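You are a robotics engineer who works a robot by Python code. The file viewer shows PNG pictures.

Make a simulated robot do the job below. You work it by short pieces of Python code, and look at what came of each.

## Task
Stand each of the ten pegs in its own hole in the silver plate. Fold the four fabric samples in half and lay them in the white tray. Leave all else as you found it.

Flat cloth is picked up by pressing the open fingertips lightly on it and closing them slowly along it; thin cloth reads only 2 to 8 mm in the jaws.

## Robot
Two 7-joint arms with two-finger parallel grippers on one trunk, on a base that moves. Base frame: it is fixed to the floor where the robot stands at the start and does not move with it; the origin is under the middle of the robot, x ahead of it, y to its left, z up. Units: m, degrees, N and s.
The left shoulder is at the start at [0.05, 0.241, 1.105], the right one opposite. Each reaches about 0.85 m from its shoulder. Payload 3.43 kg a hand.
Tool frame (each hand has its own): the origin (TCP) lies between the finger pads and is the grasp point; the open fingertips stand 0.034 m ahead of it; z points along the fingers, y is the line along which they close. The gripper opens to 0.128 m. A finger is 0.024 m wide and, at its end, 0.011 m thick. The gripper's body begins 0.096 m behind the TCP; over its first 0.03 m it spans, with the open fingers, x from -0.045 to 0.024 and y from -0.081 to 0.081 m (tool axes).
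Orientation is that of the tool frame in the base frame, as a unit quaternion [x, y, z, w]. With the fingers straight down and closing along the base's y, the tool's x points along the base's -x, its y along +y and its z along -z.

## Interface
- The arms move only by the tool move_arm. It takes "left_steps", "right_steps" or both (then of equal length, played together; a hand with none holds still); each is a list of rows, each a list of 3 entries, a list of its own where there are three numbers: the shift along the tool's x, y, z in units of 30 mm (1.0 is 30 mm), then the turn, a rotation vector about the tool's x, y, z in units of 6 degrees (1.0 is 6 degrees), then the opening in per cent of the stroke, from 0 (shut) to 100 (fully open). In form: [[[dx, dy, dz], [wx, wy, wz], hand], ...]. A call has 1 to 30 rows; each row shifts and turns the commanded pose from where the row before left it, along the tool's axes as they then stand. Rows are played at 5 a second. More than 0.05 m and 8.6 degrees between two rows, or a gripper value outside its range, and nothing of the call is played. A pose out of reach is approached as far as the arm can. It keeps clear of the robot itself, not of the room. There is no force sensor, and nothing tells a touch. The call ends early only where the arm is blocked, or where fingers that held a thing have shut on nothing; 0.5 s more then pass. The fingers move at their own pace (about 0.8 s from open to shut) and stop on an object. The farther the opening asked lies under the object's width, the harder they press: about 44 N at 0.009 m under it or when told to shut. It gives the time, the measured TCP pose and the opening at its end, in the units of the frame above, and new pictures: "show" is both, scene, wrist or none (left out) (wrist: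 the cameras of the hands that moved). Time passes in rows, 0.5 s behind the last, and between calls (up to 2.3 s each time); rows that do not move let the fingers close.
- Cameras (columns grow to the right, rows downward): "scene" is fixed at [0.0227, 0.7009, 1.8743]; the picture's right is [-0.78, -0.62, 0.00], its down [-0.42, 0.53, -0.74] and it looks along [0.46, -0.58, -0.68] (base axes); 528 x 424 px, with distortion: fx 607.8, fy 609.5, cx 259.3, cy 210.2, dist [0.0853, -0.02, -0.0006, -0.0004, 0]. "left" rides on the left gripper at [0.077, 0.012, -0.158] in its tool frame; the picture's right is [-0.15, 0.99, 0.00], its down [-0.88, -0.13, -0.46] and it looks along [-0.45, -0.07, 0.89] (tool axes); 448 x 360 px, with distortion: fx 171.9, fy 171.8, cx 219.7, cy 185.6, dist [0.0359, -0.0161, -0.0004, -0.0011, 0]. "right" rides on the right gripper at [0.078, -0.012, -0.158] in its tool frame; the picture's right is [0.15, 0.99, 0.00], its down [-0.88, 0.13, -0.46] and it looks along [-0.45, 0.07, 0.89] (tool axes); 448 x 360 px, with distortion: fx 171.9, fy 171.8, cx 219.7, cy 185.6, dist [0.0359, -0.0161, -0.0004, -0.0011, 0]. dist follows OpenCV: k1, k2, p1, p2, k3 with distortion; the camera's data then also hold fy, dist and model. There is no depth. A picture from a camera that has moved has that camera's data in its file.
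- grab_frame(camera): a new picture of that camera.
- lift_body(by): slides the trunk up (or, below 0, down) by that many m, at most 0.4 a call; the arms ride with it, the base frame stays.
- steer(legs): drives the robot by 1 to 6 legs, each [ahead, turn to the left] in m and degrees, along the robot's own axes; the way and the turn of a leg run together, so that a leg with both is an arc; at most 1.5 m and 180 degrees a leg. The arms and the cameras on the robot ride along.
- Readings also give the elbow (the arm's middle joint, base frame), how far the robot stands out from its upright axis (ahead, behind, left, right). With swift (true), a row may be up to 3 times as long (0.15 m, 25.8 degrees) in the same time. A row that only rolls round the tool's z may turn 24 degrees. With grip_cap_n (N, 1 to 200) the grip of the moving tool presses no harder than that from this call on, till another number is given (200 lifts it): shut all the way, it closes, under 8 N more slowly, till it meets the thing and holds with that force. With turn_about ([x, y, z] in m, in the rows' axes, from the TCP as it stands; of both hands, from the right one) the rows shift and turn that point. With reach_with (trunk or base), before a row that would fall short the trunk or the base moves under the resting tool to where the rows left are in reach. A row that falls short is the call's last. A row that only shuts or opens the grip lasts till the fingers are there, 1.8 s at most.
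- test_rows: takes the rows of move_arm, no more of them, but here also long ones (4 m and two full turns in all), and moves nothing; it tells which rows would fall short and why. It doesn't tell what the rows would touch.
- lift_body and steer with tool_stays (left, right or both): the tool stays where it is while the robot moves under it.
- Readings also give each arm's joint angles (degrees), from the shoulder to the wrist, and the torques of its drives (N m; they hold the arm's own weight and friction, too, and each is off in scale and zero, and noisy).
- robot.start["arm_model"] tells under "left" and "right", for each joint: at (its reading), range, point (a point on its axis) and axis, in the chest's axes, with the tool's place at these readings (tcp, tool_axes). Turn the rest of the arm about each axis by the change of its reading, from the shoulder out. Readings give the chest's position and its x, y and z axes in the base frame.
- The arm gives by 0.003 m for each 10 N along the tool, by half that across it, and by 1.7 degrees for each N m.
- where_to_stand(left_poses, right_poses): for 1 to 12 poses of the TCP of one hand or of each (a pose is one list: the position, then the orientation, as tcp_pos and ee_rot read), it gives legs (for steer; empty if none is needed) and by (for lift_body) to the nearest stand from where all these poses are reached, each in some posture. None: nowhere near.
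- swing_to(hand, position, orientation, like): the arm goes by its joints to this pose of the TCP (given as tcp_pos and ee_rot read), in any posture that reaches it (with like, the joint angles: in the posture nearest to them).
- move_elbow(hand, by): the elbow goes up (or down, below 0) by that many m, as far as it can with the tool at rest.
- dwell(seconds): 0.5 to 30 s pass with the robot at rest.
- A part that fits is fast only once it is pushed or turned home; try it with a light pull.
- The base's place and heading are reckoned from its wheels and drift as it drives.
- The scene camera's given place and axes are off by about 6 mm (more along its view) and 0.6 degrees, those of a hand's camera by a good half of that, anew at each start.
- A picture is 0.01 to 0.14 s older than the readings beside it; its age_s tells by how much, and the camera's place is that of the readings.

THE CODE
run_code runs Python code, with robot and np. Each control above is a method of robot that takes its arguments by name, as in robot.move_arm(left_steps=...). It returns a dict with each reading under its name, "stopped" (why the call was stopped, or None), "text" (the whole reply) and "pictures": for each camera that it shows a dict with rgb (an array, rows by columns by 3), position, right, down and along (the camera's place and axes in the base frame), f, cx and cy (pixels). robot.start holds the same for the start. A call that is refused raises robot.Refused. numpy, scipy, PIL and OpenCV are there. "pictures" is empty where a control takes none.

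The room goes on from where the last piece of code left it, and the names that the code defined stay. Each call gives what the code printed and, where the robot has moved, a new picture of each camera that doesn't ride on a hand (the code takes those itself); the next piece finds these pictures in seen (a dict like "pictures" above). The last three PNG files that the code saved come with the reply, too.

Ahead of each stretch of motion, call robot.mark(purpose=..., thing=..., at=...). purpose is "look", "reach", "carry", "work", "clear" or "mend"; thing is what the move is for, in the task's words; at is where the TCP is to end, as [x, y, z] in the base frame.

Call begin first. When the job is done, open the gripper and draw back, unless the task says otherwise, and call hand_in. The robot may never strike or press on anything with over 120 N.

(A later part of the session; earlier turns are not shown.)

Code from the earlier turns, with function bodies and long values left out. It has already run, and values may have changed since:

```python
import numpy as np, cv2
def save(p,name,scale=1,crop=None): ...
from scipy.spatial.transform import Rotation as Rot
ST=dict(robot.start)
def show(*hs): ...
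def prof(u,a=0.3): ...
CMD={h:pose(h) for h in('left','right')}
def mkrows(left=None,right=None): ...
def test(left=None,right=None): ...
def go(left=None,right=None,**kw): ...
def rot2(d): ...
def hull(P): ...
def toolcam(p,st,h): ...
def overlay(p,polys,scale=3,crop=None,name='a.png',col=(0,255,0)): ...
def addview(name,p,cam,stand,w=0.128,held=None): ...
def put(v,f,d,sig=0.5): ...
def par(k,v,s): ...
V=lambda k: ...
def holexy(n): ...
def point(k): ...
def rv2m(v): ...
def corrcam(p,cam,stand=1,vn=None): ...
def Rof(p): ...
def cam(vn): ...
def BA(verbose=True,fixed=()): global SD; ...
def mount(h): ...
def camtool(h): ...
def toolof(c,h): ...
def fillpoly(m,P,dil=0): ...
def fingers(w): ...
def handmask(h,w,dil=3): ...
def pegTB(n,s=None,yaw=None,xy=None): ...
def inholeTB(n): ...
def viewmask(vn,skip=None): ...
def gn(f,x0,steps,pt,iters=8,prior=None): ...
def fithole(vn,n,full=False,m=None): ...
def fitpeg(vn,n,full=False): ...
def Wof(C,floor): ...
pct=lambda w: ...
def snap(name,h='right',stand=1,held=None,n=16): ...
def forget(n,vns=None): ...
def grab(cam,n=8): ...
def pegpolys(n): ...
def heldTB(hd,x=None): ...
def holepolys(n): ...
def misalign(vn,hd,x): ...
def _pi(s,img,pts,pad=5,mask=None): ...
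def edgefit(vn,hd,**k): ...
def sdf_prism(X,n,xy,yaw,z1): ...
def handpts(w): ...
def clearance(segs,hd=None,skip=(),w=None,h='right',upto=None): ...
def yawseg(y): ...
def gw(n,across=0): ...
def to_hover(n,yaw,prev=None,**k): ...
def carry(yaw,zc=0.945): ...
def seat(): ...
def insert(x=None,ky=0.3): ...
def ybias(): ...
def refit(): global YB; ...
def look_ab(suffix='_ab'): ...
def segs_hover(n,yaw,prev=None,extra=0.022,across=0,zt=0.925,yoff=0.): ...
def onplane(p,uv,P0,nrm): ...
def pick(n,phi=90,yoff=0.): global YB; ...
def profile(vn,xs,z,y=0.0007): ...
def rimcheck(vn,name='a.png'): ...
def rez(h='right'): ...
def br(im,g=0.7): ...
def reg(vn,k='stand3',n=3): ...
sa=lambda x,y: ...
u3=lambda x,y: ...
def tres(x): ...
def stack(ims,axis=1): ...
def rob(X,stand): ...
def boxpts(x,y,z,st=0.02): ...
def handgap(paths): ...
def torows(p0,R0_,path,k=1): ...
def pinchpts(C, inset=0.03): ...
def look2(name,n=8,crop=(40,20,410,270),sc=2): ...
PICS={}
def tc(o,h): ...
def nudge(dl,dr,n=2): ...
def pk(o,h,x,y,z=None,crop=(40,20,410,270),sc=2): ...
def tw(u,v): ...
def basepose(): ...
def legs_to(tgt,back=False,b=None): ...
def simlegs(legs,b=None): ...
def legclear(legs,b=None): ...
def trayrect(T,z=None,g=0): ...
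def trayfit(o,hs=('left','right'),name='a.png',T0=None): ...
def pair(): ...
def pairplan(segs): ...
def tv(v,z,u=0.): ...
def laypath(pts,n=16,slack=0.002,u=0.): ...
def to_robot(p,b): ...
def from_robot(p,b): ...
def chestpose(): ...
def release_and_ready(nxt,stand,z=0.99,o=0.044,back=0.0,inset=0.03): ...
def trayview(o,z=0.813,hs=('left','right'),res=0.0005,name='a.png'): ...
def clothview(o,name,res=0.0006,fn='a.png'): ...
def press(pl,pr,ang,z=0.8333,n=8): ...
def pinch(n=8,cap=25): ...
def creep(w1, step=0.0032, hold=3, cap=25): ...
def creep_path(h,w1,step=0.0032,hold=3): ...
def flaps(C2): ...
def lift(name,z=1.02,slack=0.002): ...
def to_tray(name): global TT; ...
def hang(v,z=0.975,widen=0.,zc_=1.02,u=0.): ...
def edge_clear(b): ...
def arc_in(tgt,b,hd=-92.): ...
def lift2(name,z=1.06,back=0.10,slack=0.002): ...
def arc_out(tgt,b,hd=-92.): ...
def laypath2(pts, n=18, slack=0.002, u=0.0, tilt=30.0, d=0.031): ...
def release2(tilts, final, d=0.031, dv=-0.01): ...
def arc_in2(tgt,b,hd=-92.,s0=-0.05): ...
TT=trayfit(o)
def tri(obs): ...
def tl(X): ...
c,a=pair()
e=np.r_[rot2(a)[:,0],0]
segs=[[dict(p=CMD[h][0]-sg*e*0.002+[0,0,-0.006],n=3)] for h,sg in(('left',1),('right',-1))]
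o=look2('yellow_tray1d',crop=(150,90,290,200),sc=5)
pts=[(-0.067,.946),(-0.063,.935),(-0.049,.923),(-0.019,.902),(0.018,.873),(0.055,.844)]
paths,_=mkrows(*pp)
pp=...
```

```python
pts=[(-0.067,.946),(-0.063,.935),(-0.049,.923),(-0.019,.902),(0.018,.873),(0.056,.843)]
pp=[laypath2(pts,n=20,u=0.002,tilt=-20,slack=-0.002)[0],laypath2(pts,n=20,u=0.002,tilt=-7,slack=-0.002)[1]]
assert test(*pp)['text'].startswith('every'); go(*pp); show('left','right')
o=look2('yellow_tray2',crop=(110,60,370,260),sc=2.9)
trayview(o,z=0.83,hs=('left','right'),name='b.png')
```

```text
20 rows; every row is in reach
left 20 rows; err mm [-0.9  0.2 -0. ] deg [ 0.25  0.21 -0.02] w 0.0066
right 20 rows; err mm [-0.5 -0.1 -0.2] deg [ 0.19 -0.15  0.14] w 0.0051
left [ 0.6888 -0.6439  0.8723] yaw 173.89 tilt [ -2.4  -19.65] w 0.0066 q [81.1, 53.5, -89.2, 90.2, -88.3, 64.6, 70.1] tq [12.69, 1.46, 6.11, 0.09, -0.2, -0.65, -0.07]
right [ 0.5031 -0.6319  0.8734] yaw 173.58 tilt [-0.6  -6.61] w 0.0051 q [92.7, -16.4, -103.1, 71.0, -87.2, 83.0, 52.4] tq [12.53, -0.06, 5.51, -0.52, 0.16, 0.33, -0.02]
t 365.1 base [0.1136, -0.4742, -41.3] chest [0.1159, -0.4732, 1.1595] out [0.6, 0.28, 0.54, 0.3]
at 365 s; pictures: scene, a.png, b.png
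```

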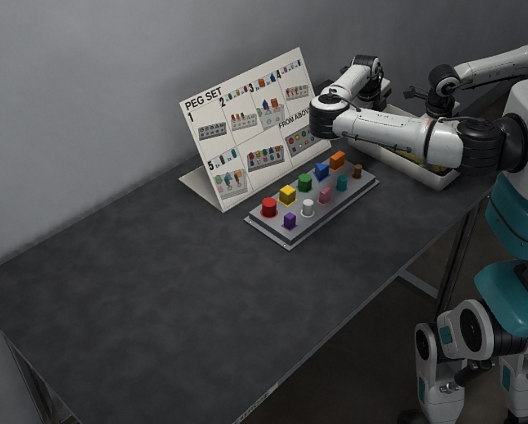

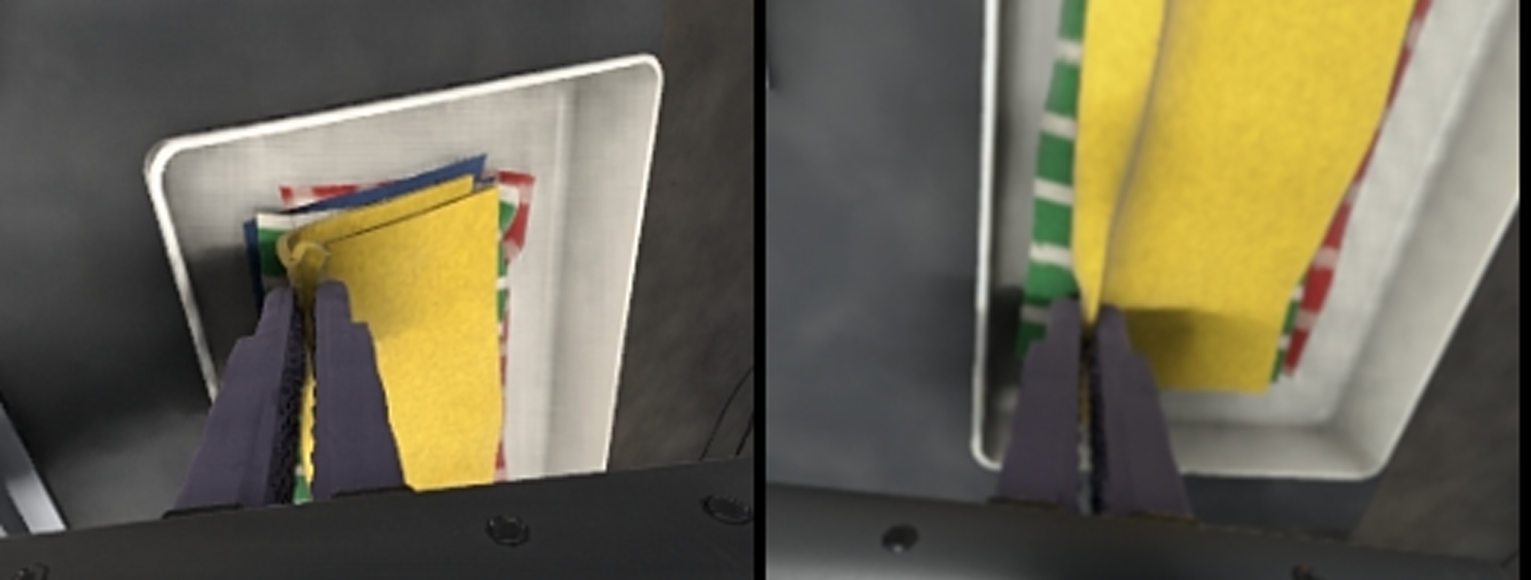

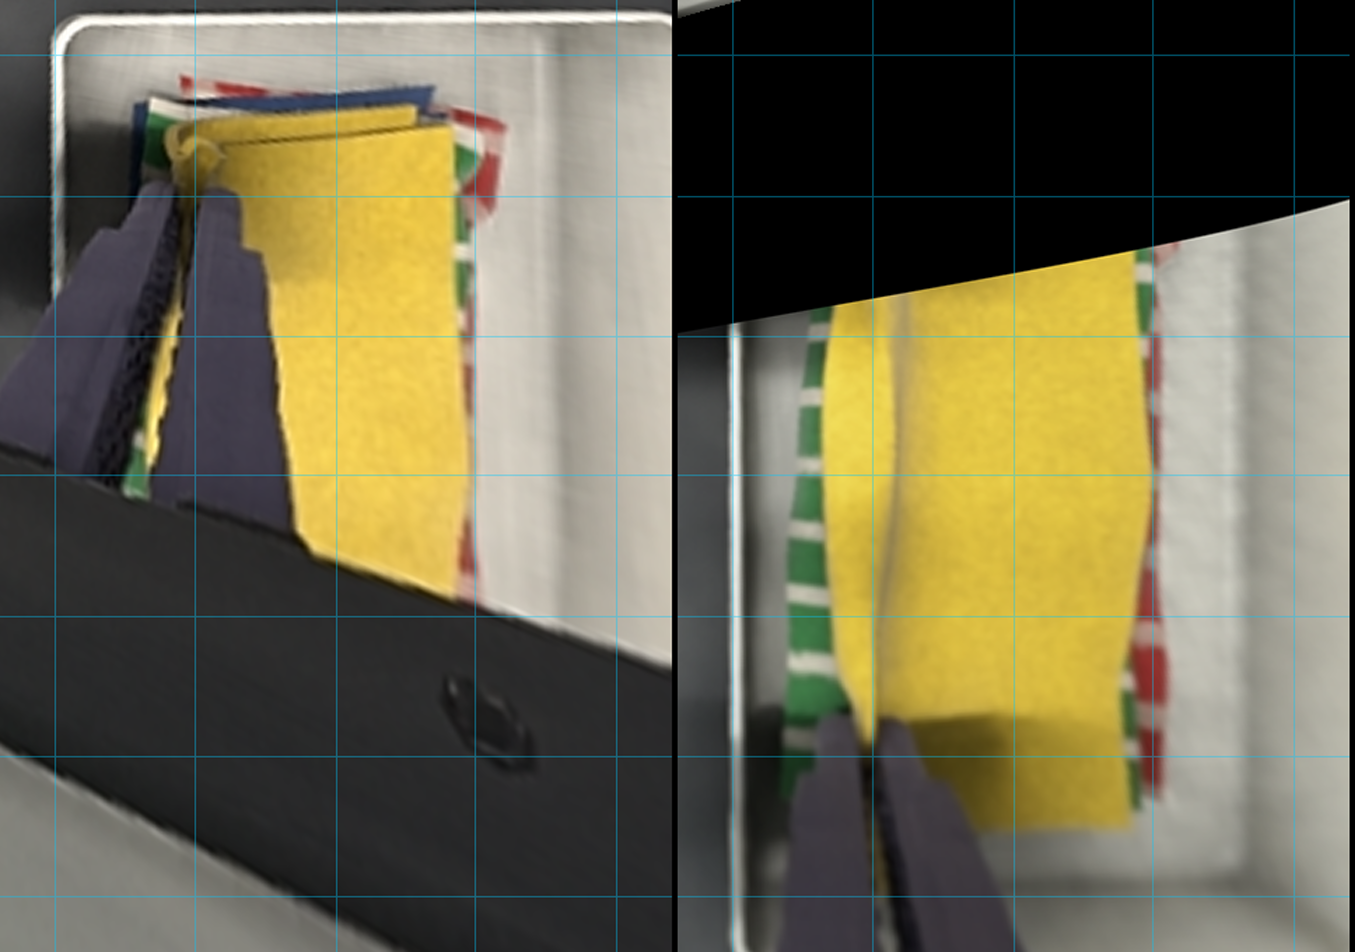

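```python
def release3(tilts,segsf,nt=9,d=0.031):
    keep=dict(CMD); e=np.r_[rot2(TT[2])[:,0],0]
    for h,t in zip(('left','right'),tilts):
        P,R=keep[h]; Rt=Rot.from_rotvec(e*np.radians(t)); CMD[h]=(P-Rt.apply([0,0,d])+[0,0,d],Rt.inv()*R)
    try:
        c,a=pair(); pp=pairplan(segsf(c,a))
    finally: CMD.update(keep)
    out=[[],[]]
    for j,t in enumerate(tilts):
        for i,(P,R,o_) in enumerate(pp[j]):
            Rt=Rot.from_rotvec(e*np.radians(t)*(1-float(prof((i+1)/nt,0.1)))); out[j].append((P-[0,0,d]+Rt.apply([0,0,d]),Rt*R,pct(0.020) if i<4 else o_))
    return out
vv=np.r_[rot2(TT[2])[:,1],0]; up=np.array([0,0,1.])
pp=release3((-20,-7),lambda c,a:[dict(p=c+vv*0.004,o=pct(0.020),n=4,a=0.15),dict(p=c+vv*0.007+up*0.017,n=3,a=0.15),dict(p=c+vv*0.026+up*0.024,n=3,a=0.15,lap=0),
   dict(p=c+vv*0.020+up*0.10,n=5,lap=0),dict(p=[0.535,-0.755,1.02],dyaw=44,o=pct(0.10),n=12,lap=3)])
for j in range(2):
    for P,R,o_ in pp[j][:13]:
        tip=P+R.apply([0,0,0.034]); print(tl(tip),'outer v %.4f'%(tl(tip)[1]+o_*0.00064+0.011),round(o_,1))
paths,_=mkrows(*pp); print('gap',handgap(paths).min()); test(*pp)
```

```text
[0.0951 0.0556 0.8404] outer v 0.0766 15.6
[0.0951 0.0569 0.8404] outer v 0.0779 15.6
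[0.0951 0.0582 0.8403] outer v 0.0792 15.6
[0.0951 0.0592 0.8403] outer v 0.0802 15.6
[0.0951 0.0602 0.8454] outer v 0.0812 15.6
[0.0951 0.0615 0.8521] outer v 0.0825 15.6
[0.0951 0.0625 0.8572] outer v 0.0835 15.6
[0.0951 0.0684 0.8593] outer v 0.0894 15.6
[0.0951 0.076  0.8621] outer v 0.0970 15.6
[0.0951 0.0817 0.8642] outer v 0.1027 15.6
[0.0951 0.0812 0.8714] outer v 0.1022 15.6
[0.0951 0.0796 0.8913] outer v 0.1006 15.6
[0.0943 0.0768 0.9138] outer v 0.0985 16.7
[-0.0912  0.0566  0.8398] outer v 0.0776 15.6
[-0.0912  0.0578  0.8398] outer v 0.0788 15.6
[-0.0912  0.059   0.8398] outer v 0.0800 15.6
[-0.0912  0.0599  0.8398] outer v 0.0809 15.6
[-0.0912  0.0608  0.845 ] outer v 0.0818 15.6
[-0.0912  0.0621  0.8516] outer v 0.0831 15.6
[-0.0912  0.063   0.8568] outer v 0.0840 15.6
[-0.0912  0.0688  0.8589] outer v 0.0898 15.6
[-0.0912  0.0763  0.8617] outer v 0.0973 15.6
[-0.0912  0.0821  0.8638] outer v 0.1031 15.6
[-0.0912  0.0815  0.871 ] outer v 0.1025 15.6
[-0.0912  0.0799  0.8909] outer v 0.1009 15.6
[-0.0921  0.0748  0.9134] outer v 0.0965 16.7
gap 0.0362340240182749
24 rows; every row is in reach
at 365 s; pictures: scene
```

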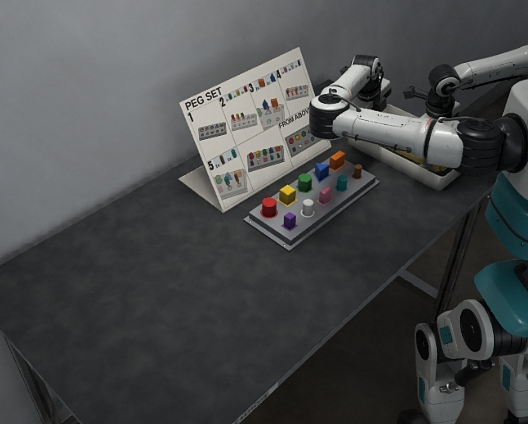

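```python
robot.mark(purpose='clear',thing='yellow fabric sample lying folded in the white tray',at=[0.535,-0.755,1.02])
go(*pp); show('left','right')
o=look2('yellow_tray3',crop=(0,0,448,300),sc=1.7)
trayview(o,z=0.83,hs=('left','right'),name='b.png')
save(o['scene']['rgb'][70:210,330:500],'c.png',6)
```

```text
left 24 rows; err mm [-0.4  0.7  0.1] deg [-0.    0.    0.11] w 0.0987
right 24 rows; err mm [-0.5 -0.4  0. ] deg [ 0.15 -0.07  0.26] w 0.0991
left [ 0.6079 -0.6967  1.0203] yaw -141.93 tilt [ 0.15 -0.43] w 0.0987 q [101.8, 30.5, -90.1, 83.0, -80.8, 96.7, 132.2] tq [14.86, -0.63, 5.96, -1.28, -0.02, -0.03, -0.11]
right [ 0.4612 -0.813   1.0198] yaw -142.30 tilt [-0.07  0.22] w 0.0991 q [101.2, 13.9, -88.1, 80.2, -79.8, 96.2, -11.7] tq [14.58, 0.42, 6.21, -0.59, -0.03, 0.0, 0.0]
t 370.3 base [0.1136, -0.4742, -41.3] chest [0.1158, -0.4734, 1.1597] out [0.58, 0.28, 0.44, 0.36]
at 370 s; pictures: scene, a.png, b.png, c.png
```

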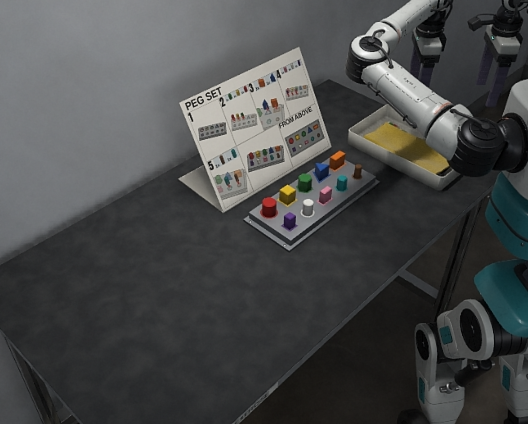

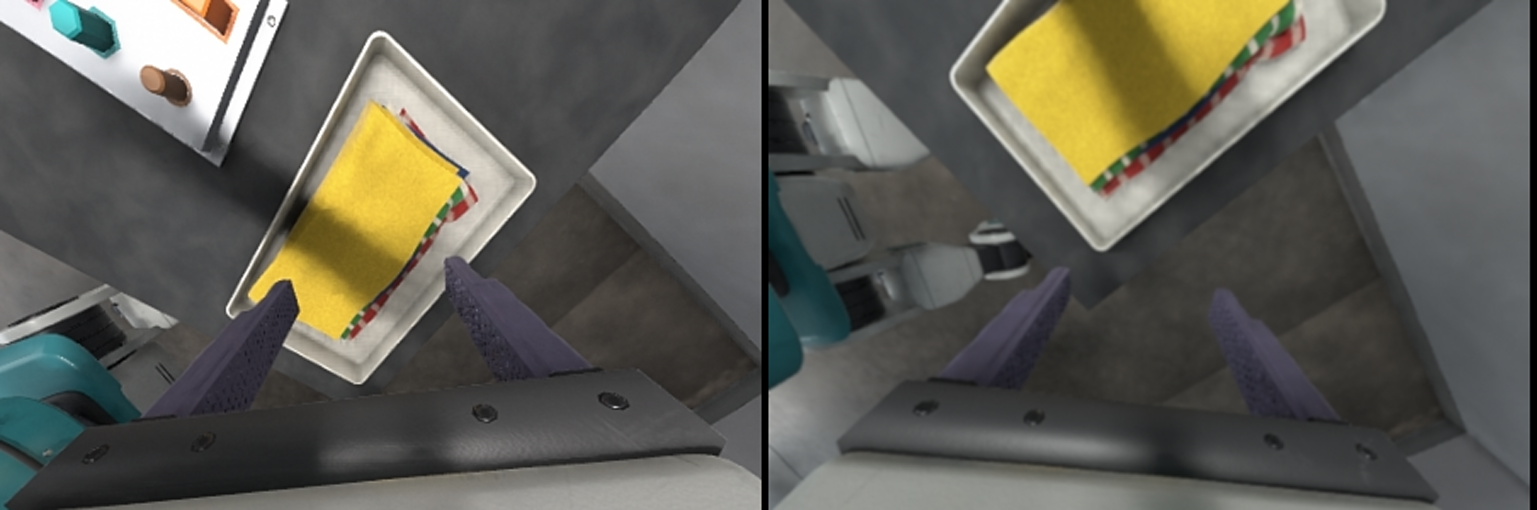

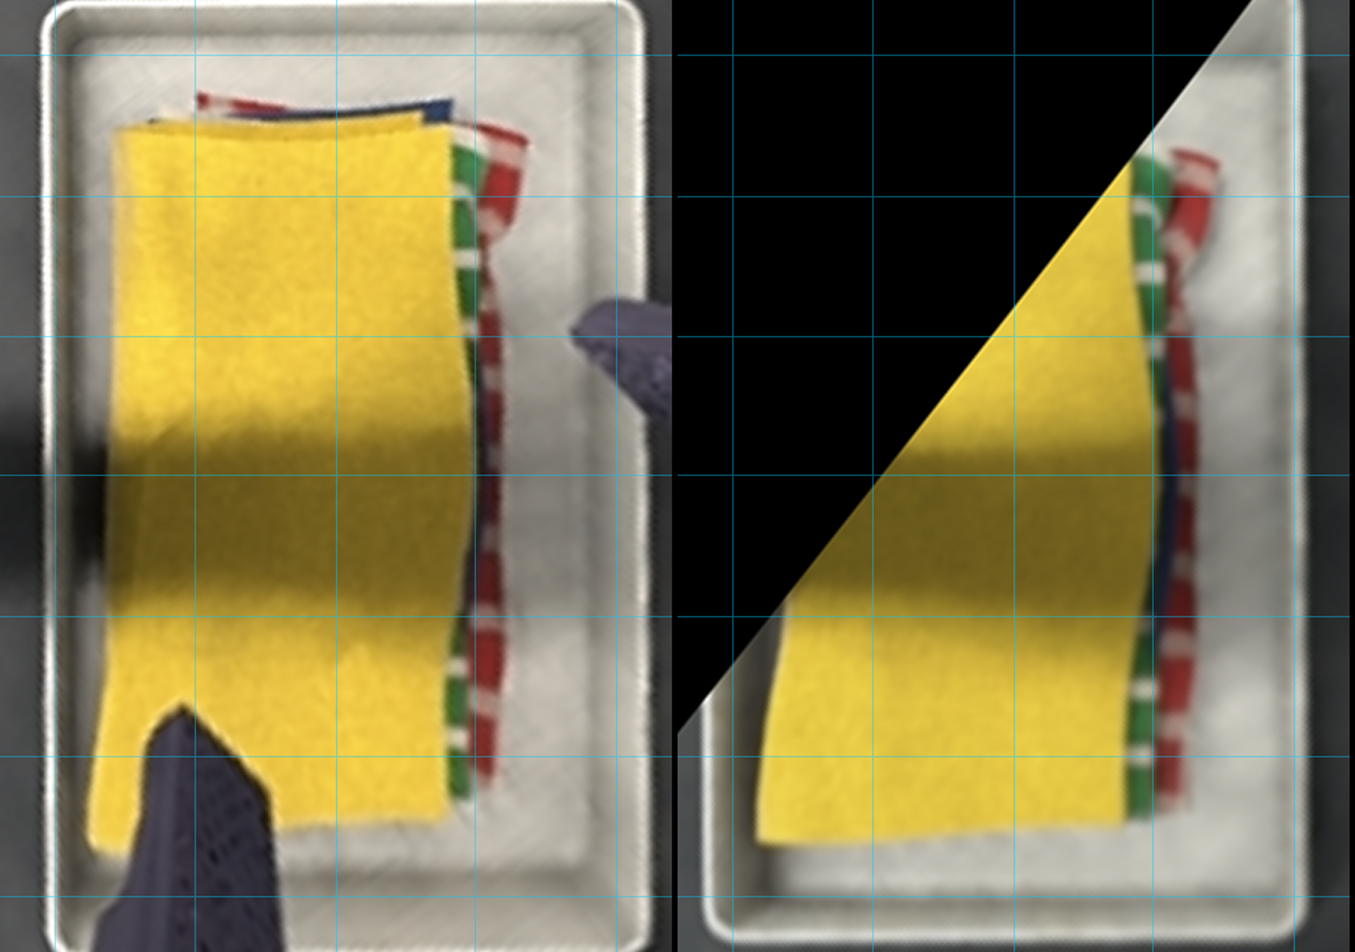

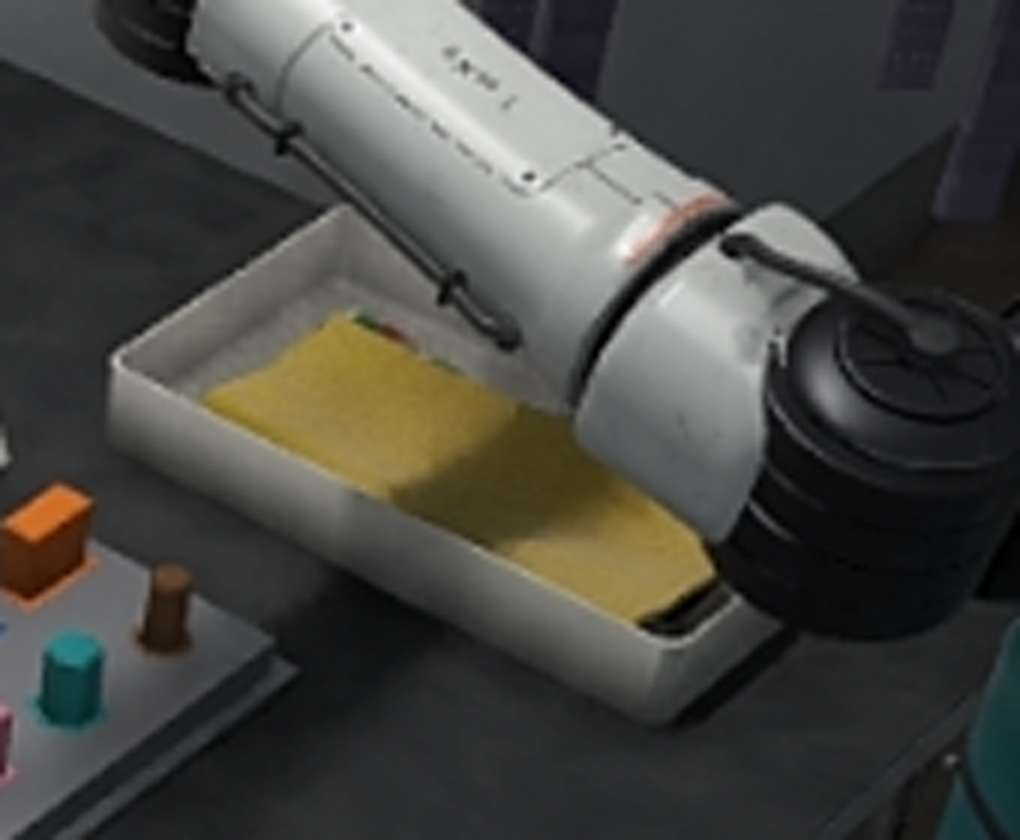

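```python
s=grab('scene',12)['rgb']; s0=robot.start['pictures']['scene']['rgb']
save(stack([s0[40:260,170:490],s[40:260,170:490]]),'a.png',2.4)
save(s[110:255,235:390],'b.png',7)
print(list(PICS.keys()))
ref=PICS['green_tray0']['scene']['rgb']
d=np.abs(s.astype(float)-ref.astype(float)).mean(2)
print('plate region diff vs earlier',d[145:250,243:345].mean().round(2),d[145:250,243:345].max().round(1))
from scipy.ndimage import gaussian_filter
def shift(a,b,r):
    A=a[r[1]:r[3],r[0]:r[2]].astype(np.float32).mean(2); B=b[r[1]:r[3],r[0]:r[2]].astype(np.float32).mean(2)
    return np.round(cv2.phaseCorrelate(A,B,cv2.createHanningWindow(A.shape[::-1],cv2.CV_32F))[0],2)
print('card',shift(s0,s,(180,50,320,190)),'tray corner',shift(s0,s,(340,115,372,160)),'plate corner',shift(s0,s,(270,232,310,256)))
```

```text
['red_hov', 'red_press', 'red_pinch', 'red_up', 'red_tray0', 'red_tray1', 'red_tray2', 'red_done', 'blue_hov', 'blue_press', 'blue_pinch', 'blue_pinch2', 'blue_pinch3', 'blue_pinch4', 'blue_pinch5', 'blue_up', 'blue_tray0', 'blue_tray1', 'blue_tray2', 'blue_done', 'green0', 'green1', 'green2', 'green3', 'green4', 'green5', 'green_tray0', 'green_tray1', 'green_tray2', 'green_tray3', 'yellow0', 'yellow1', 'yellow2', 'yellow3', 'yellow4', 'yellow5', 'yellow_tray0', 'yellow_tray1', 'yellow_tray1b', 'yellow_tray1c', 'yellow_tray1d', 'yellow_tray2', 'yellow_tray3']
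plate region diff vs earlier 1.28 26.7
card [-0.01  0.  ] tray corner [-0.08  0.73] plate corner [-7.5  5.5]
at 370 s; pictures: a.png, b.png
```

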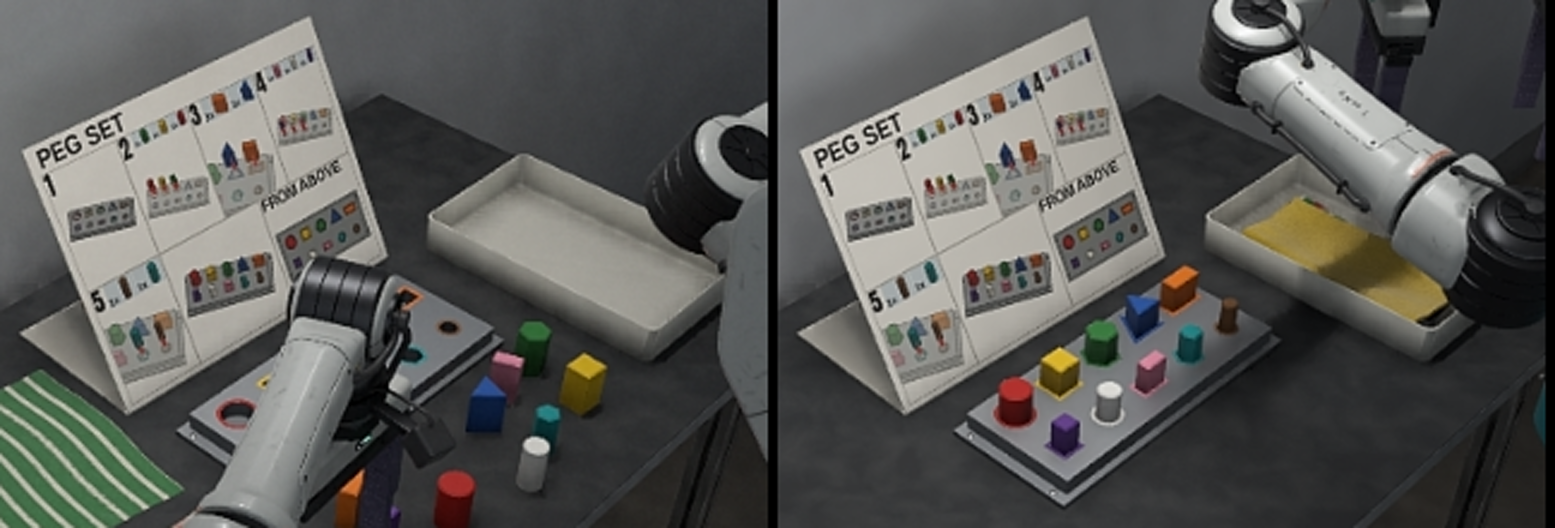

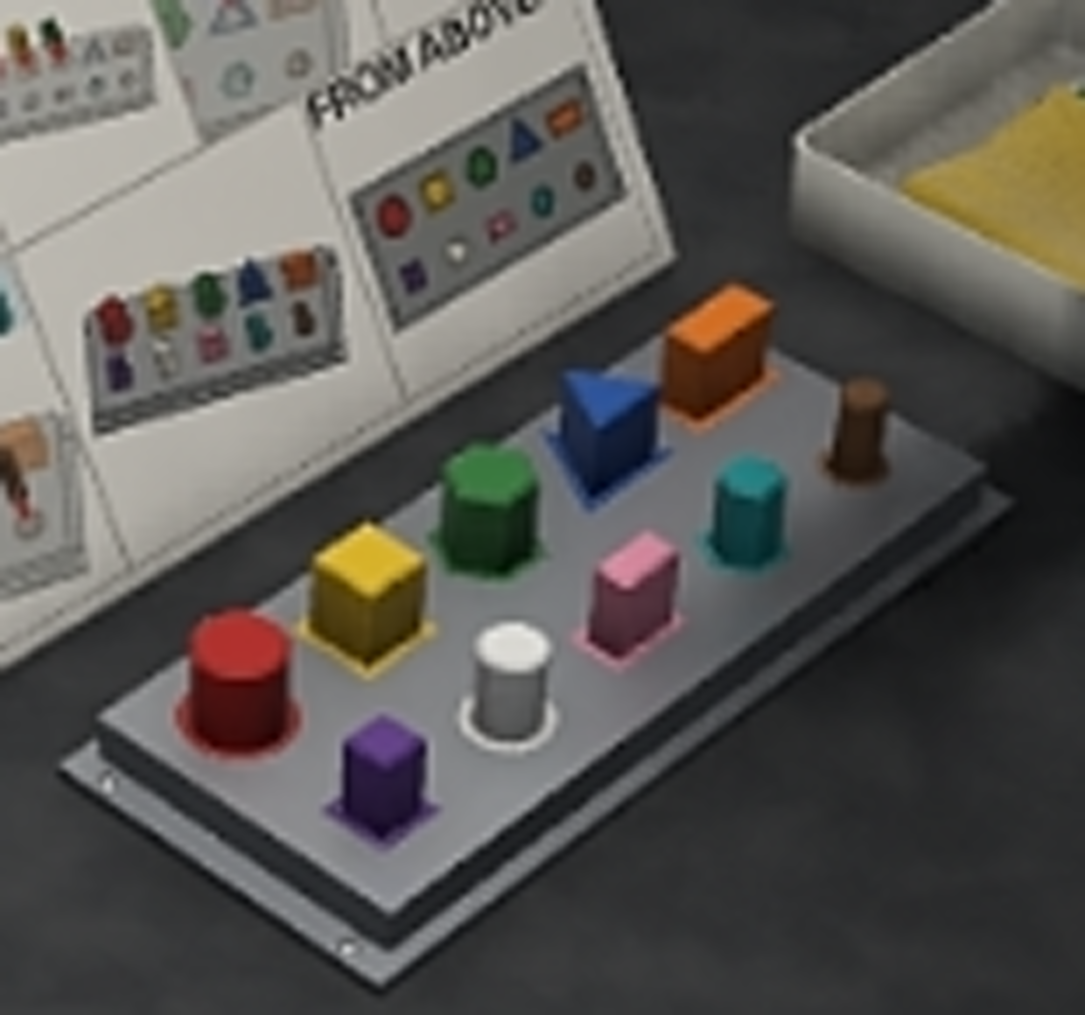

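Request:
hand_in()

```text
Handed in.
```

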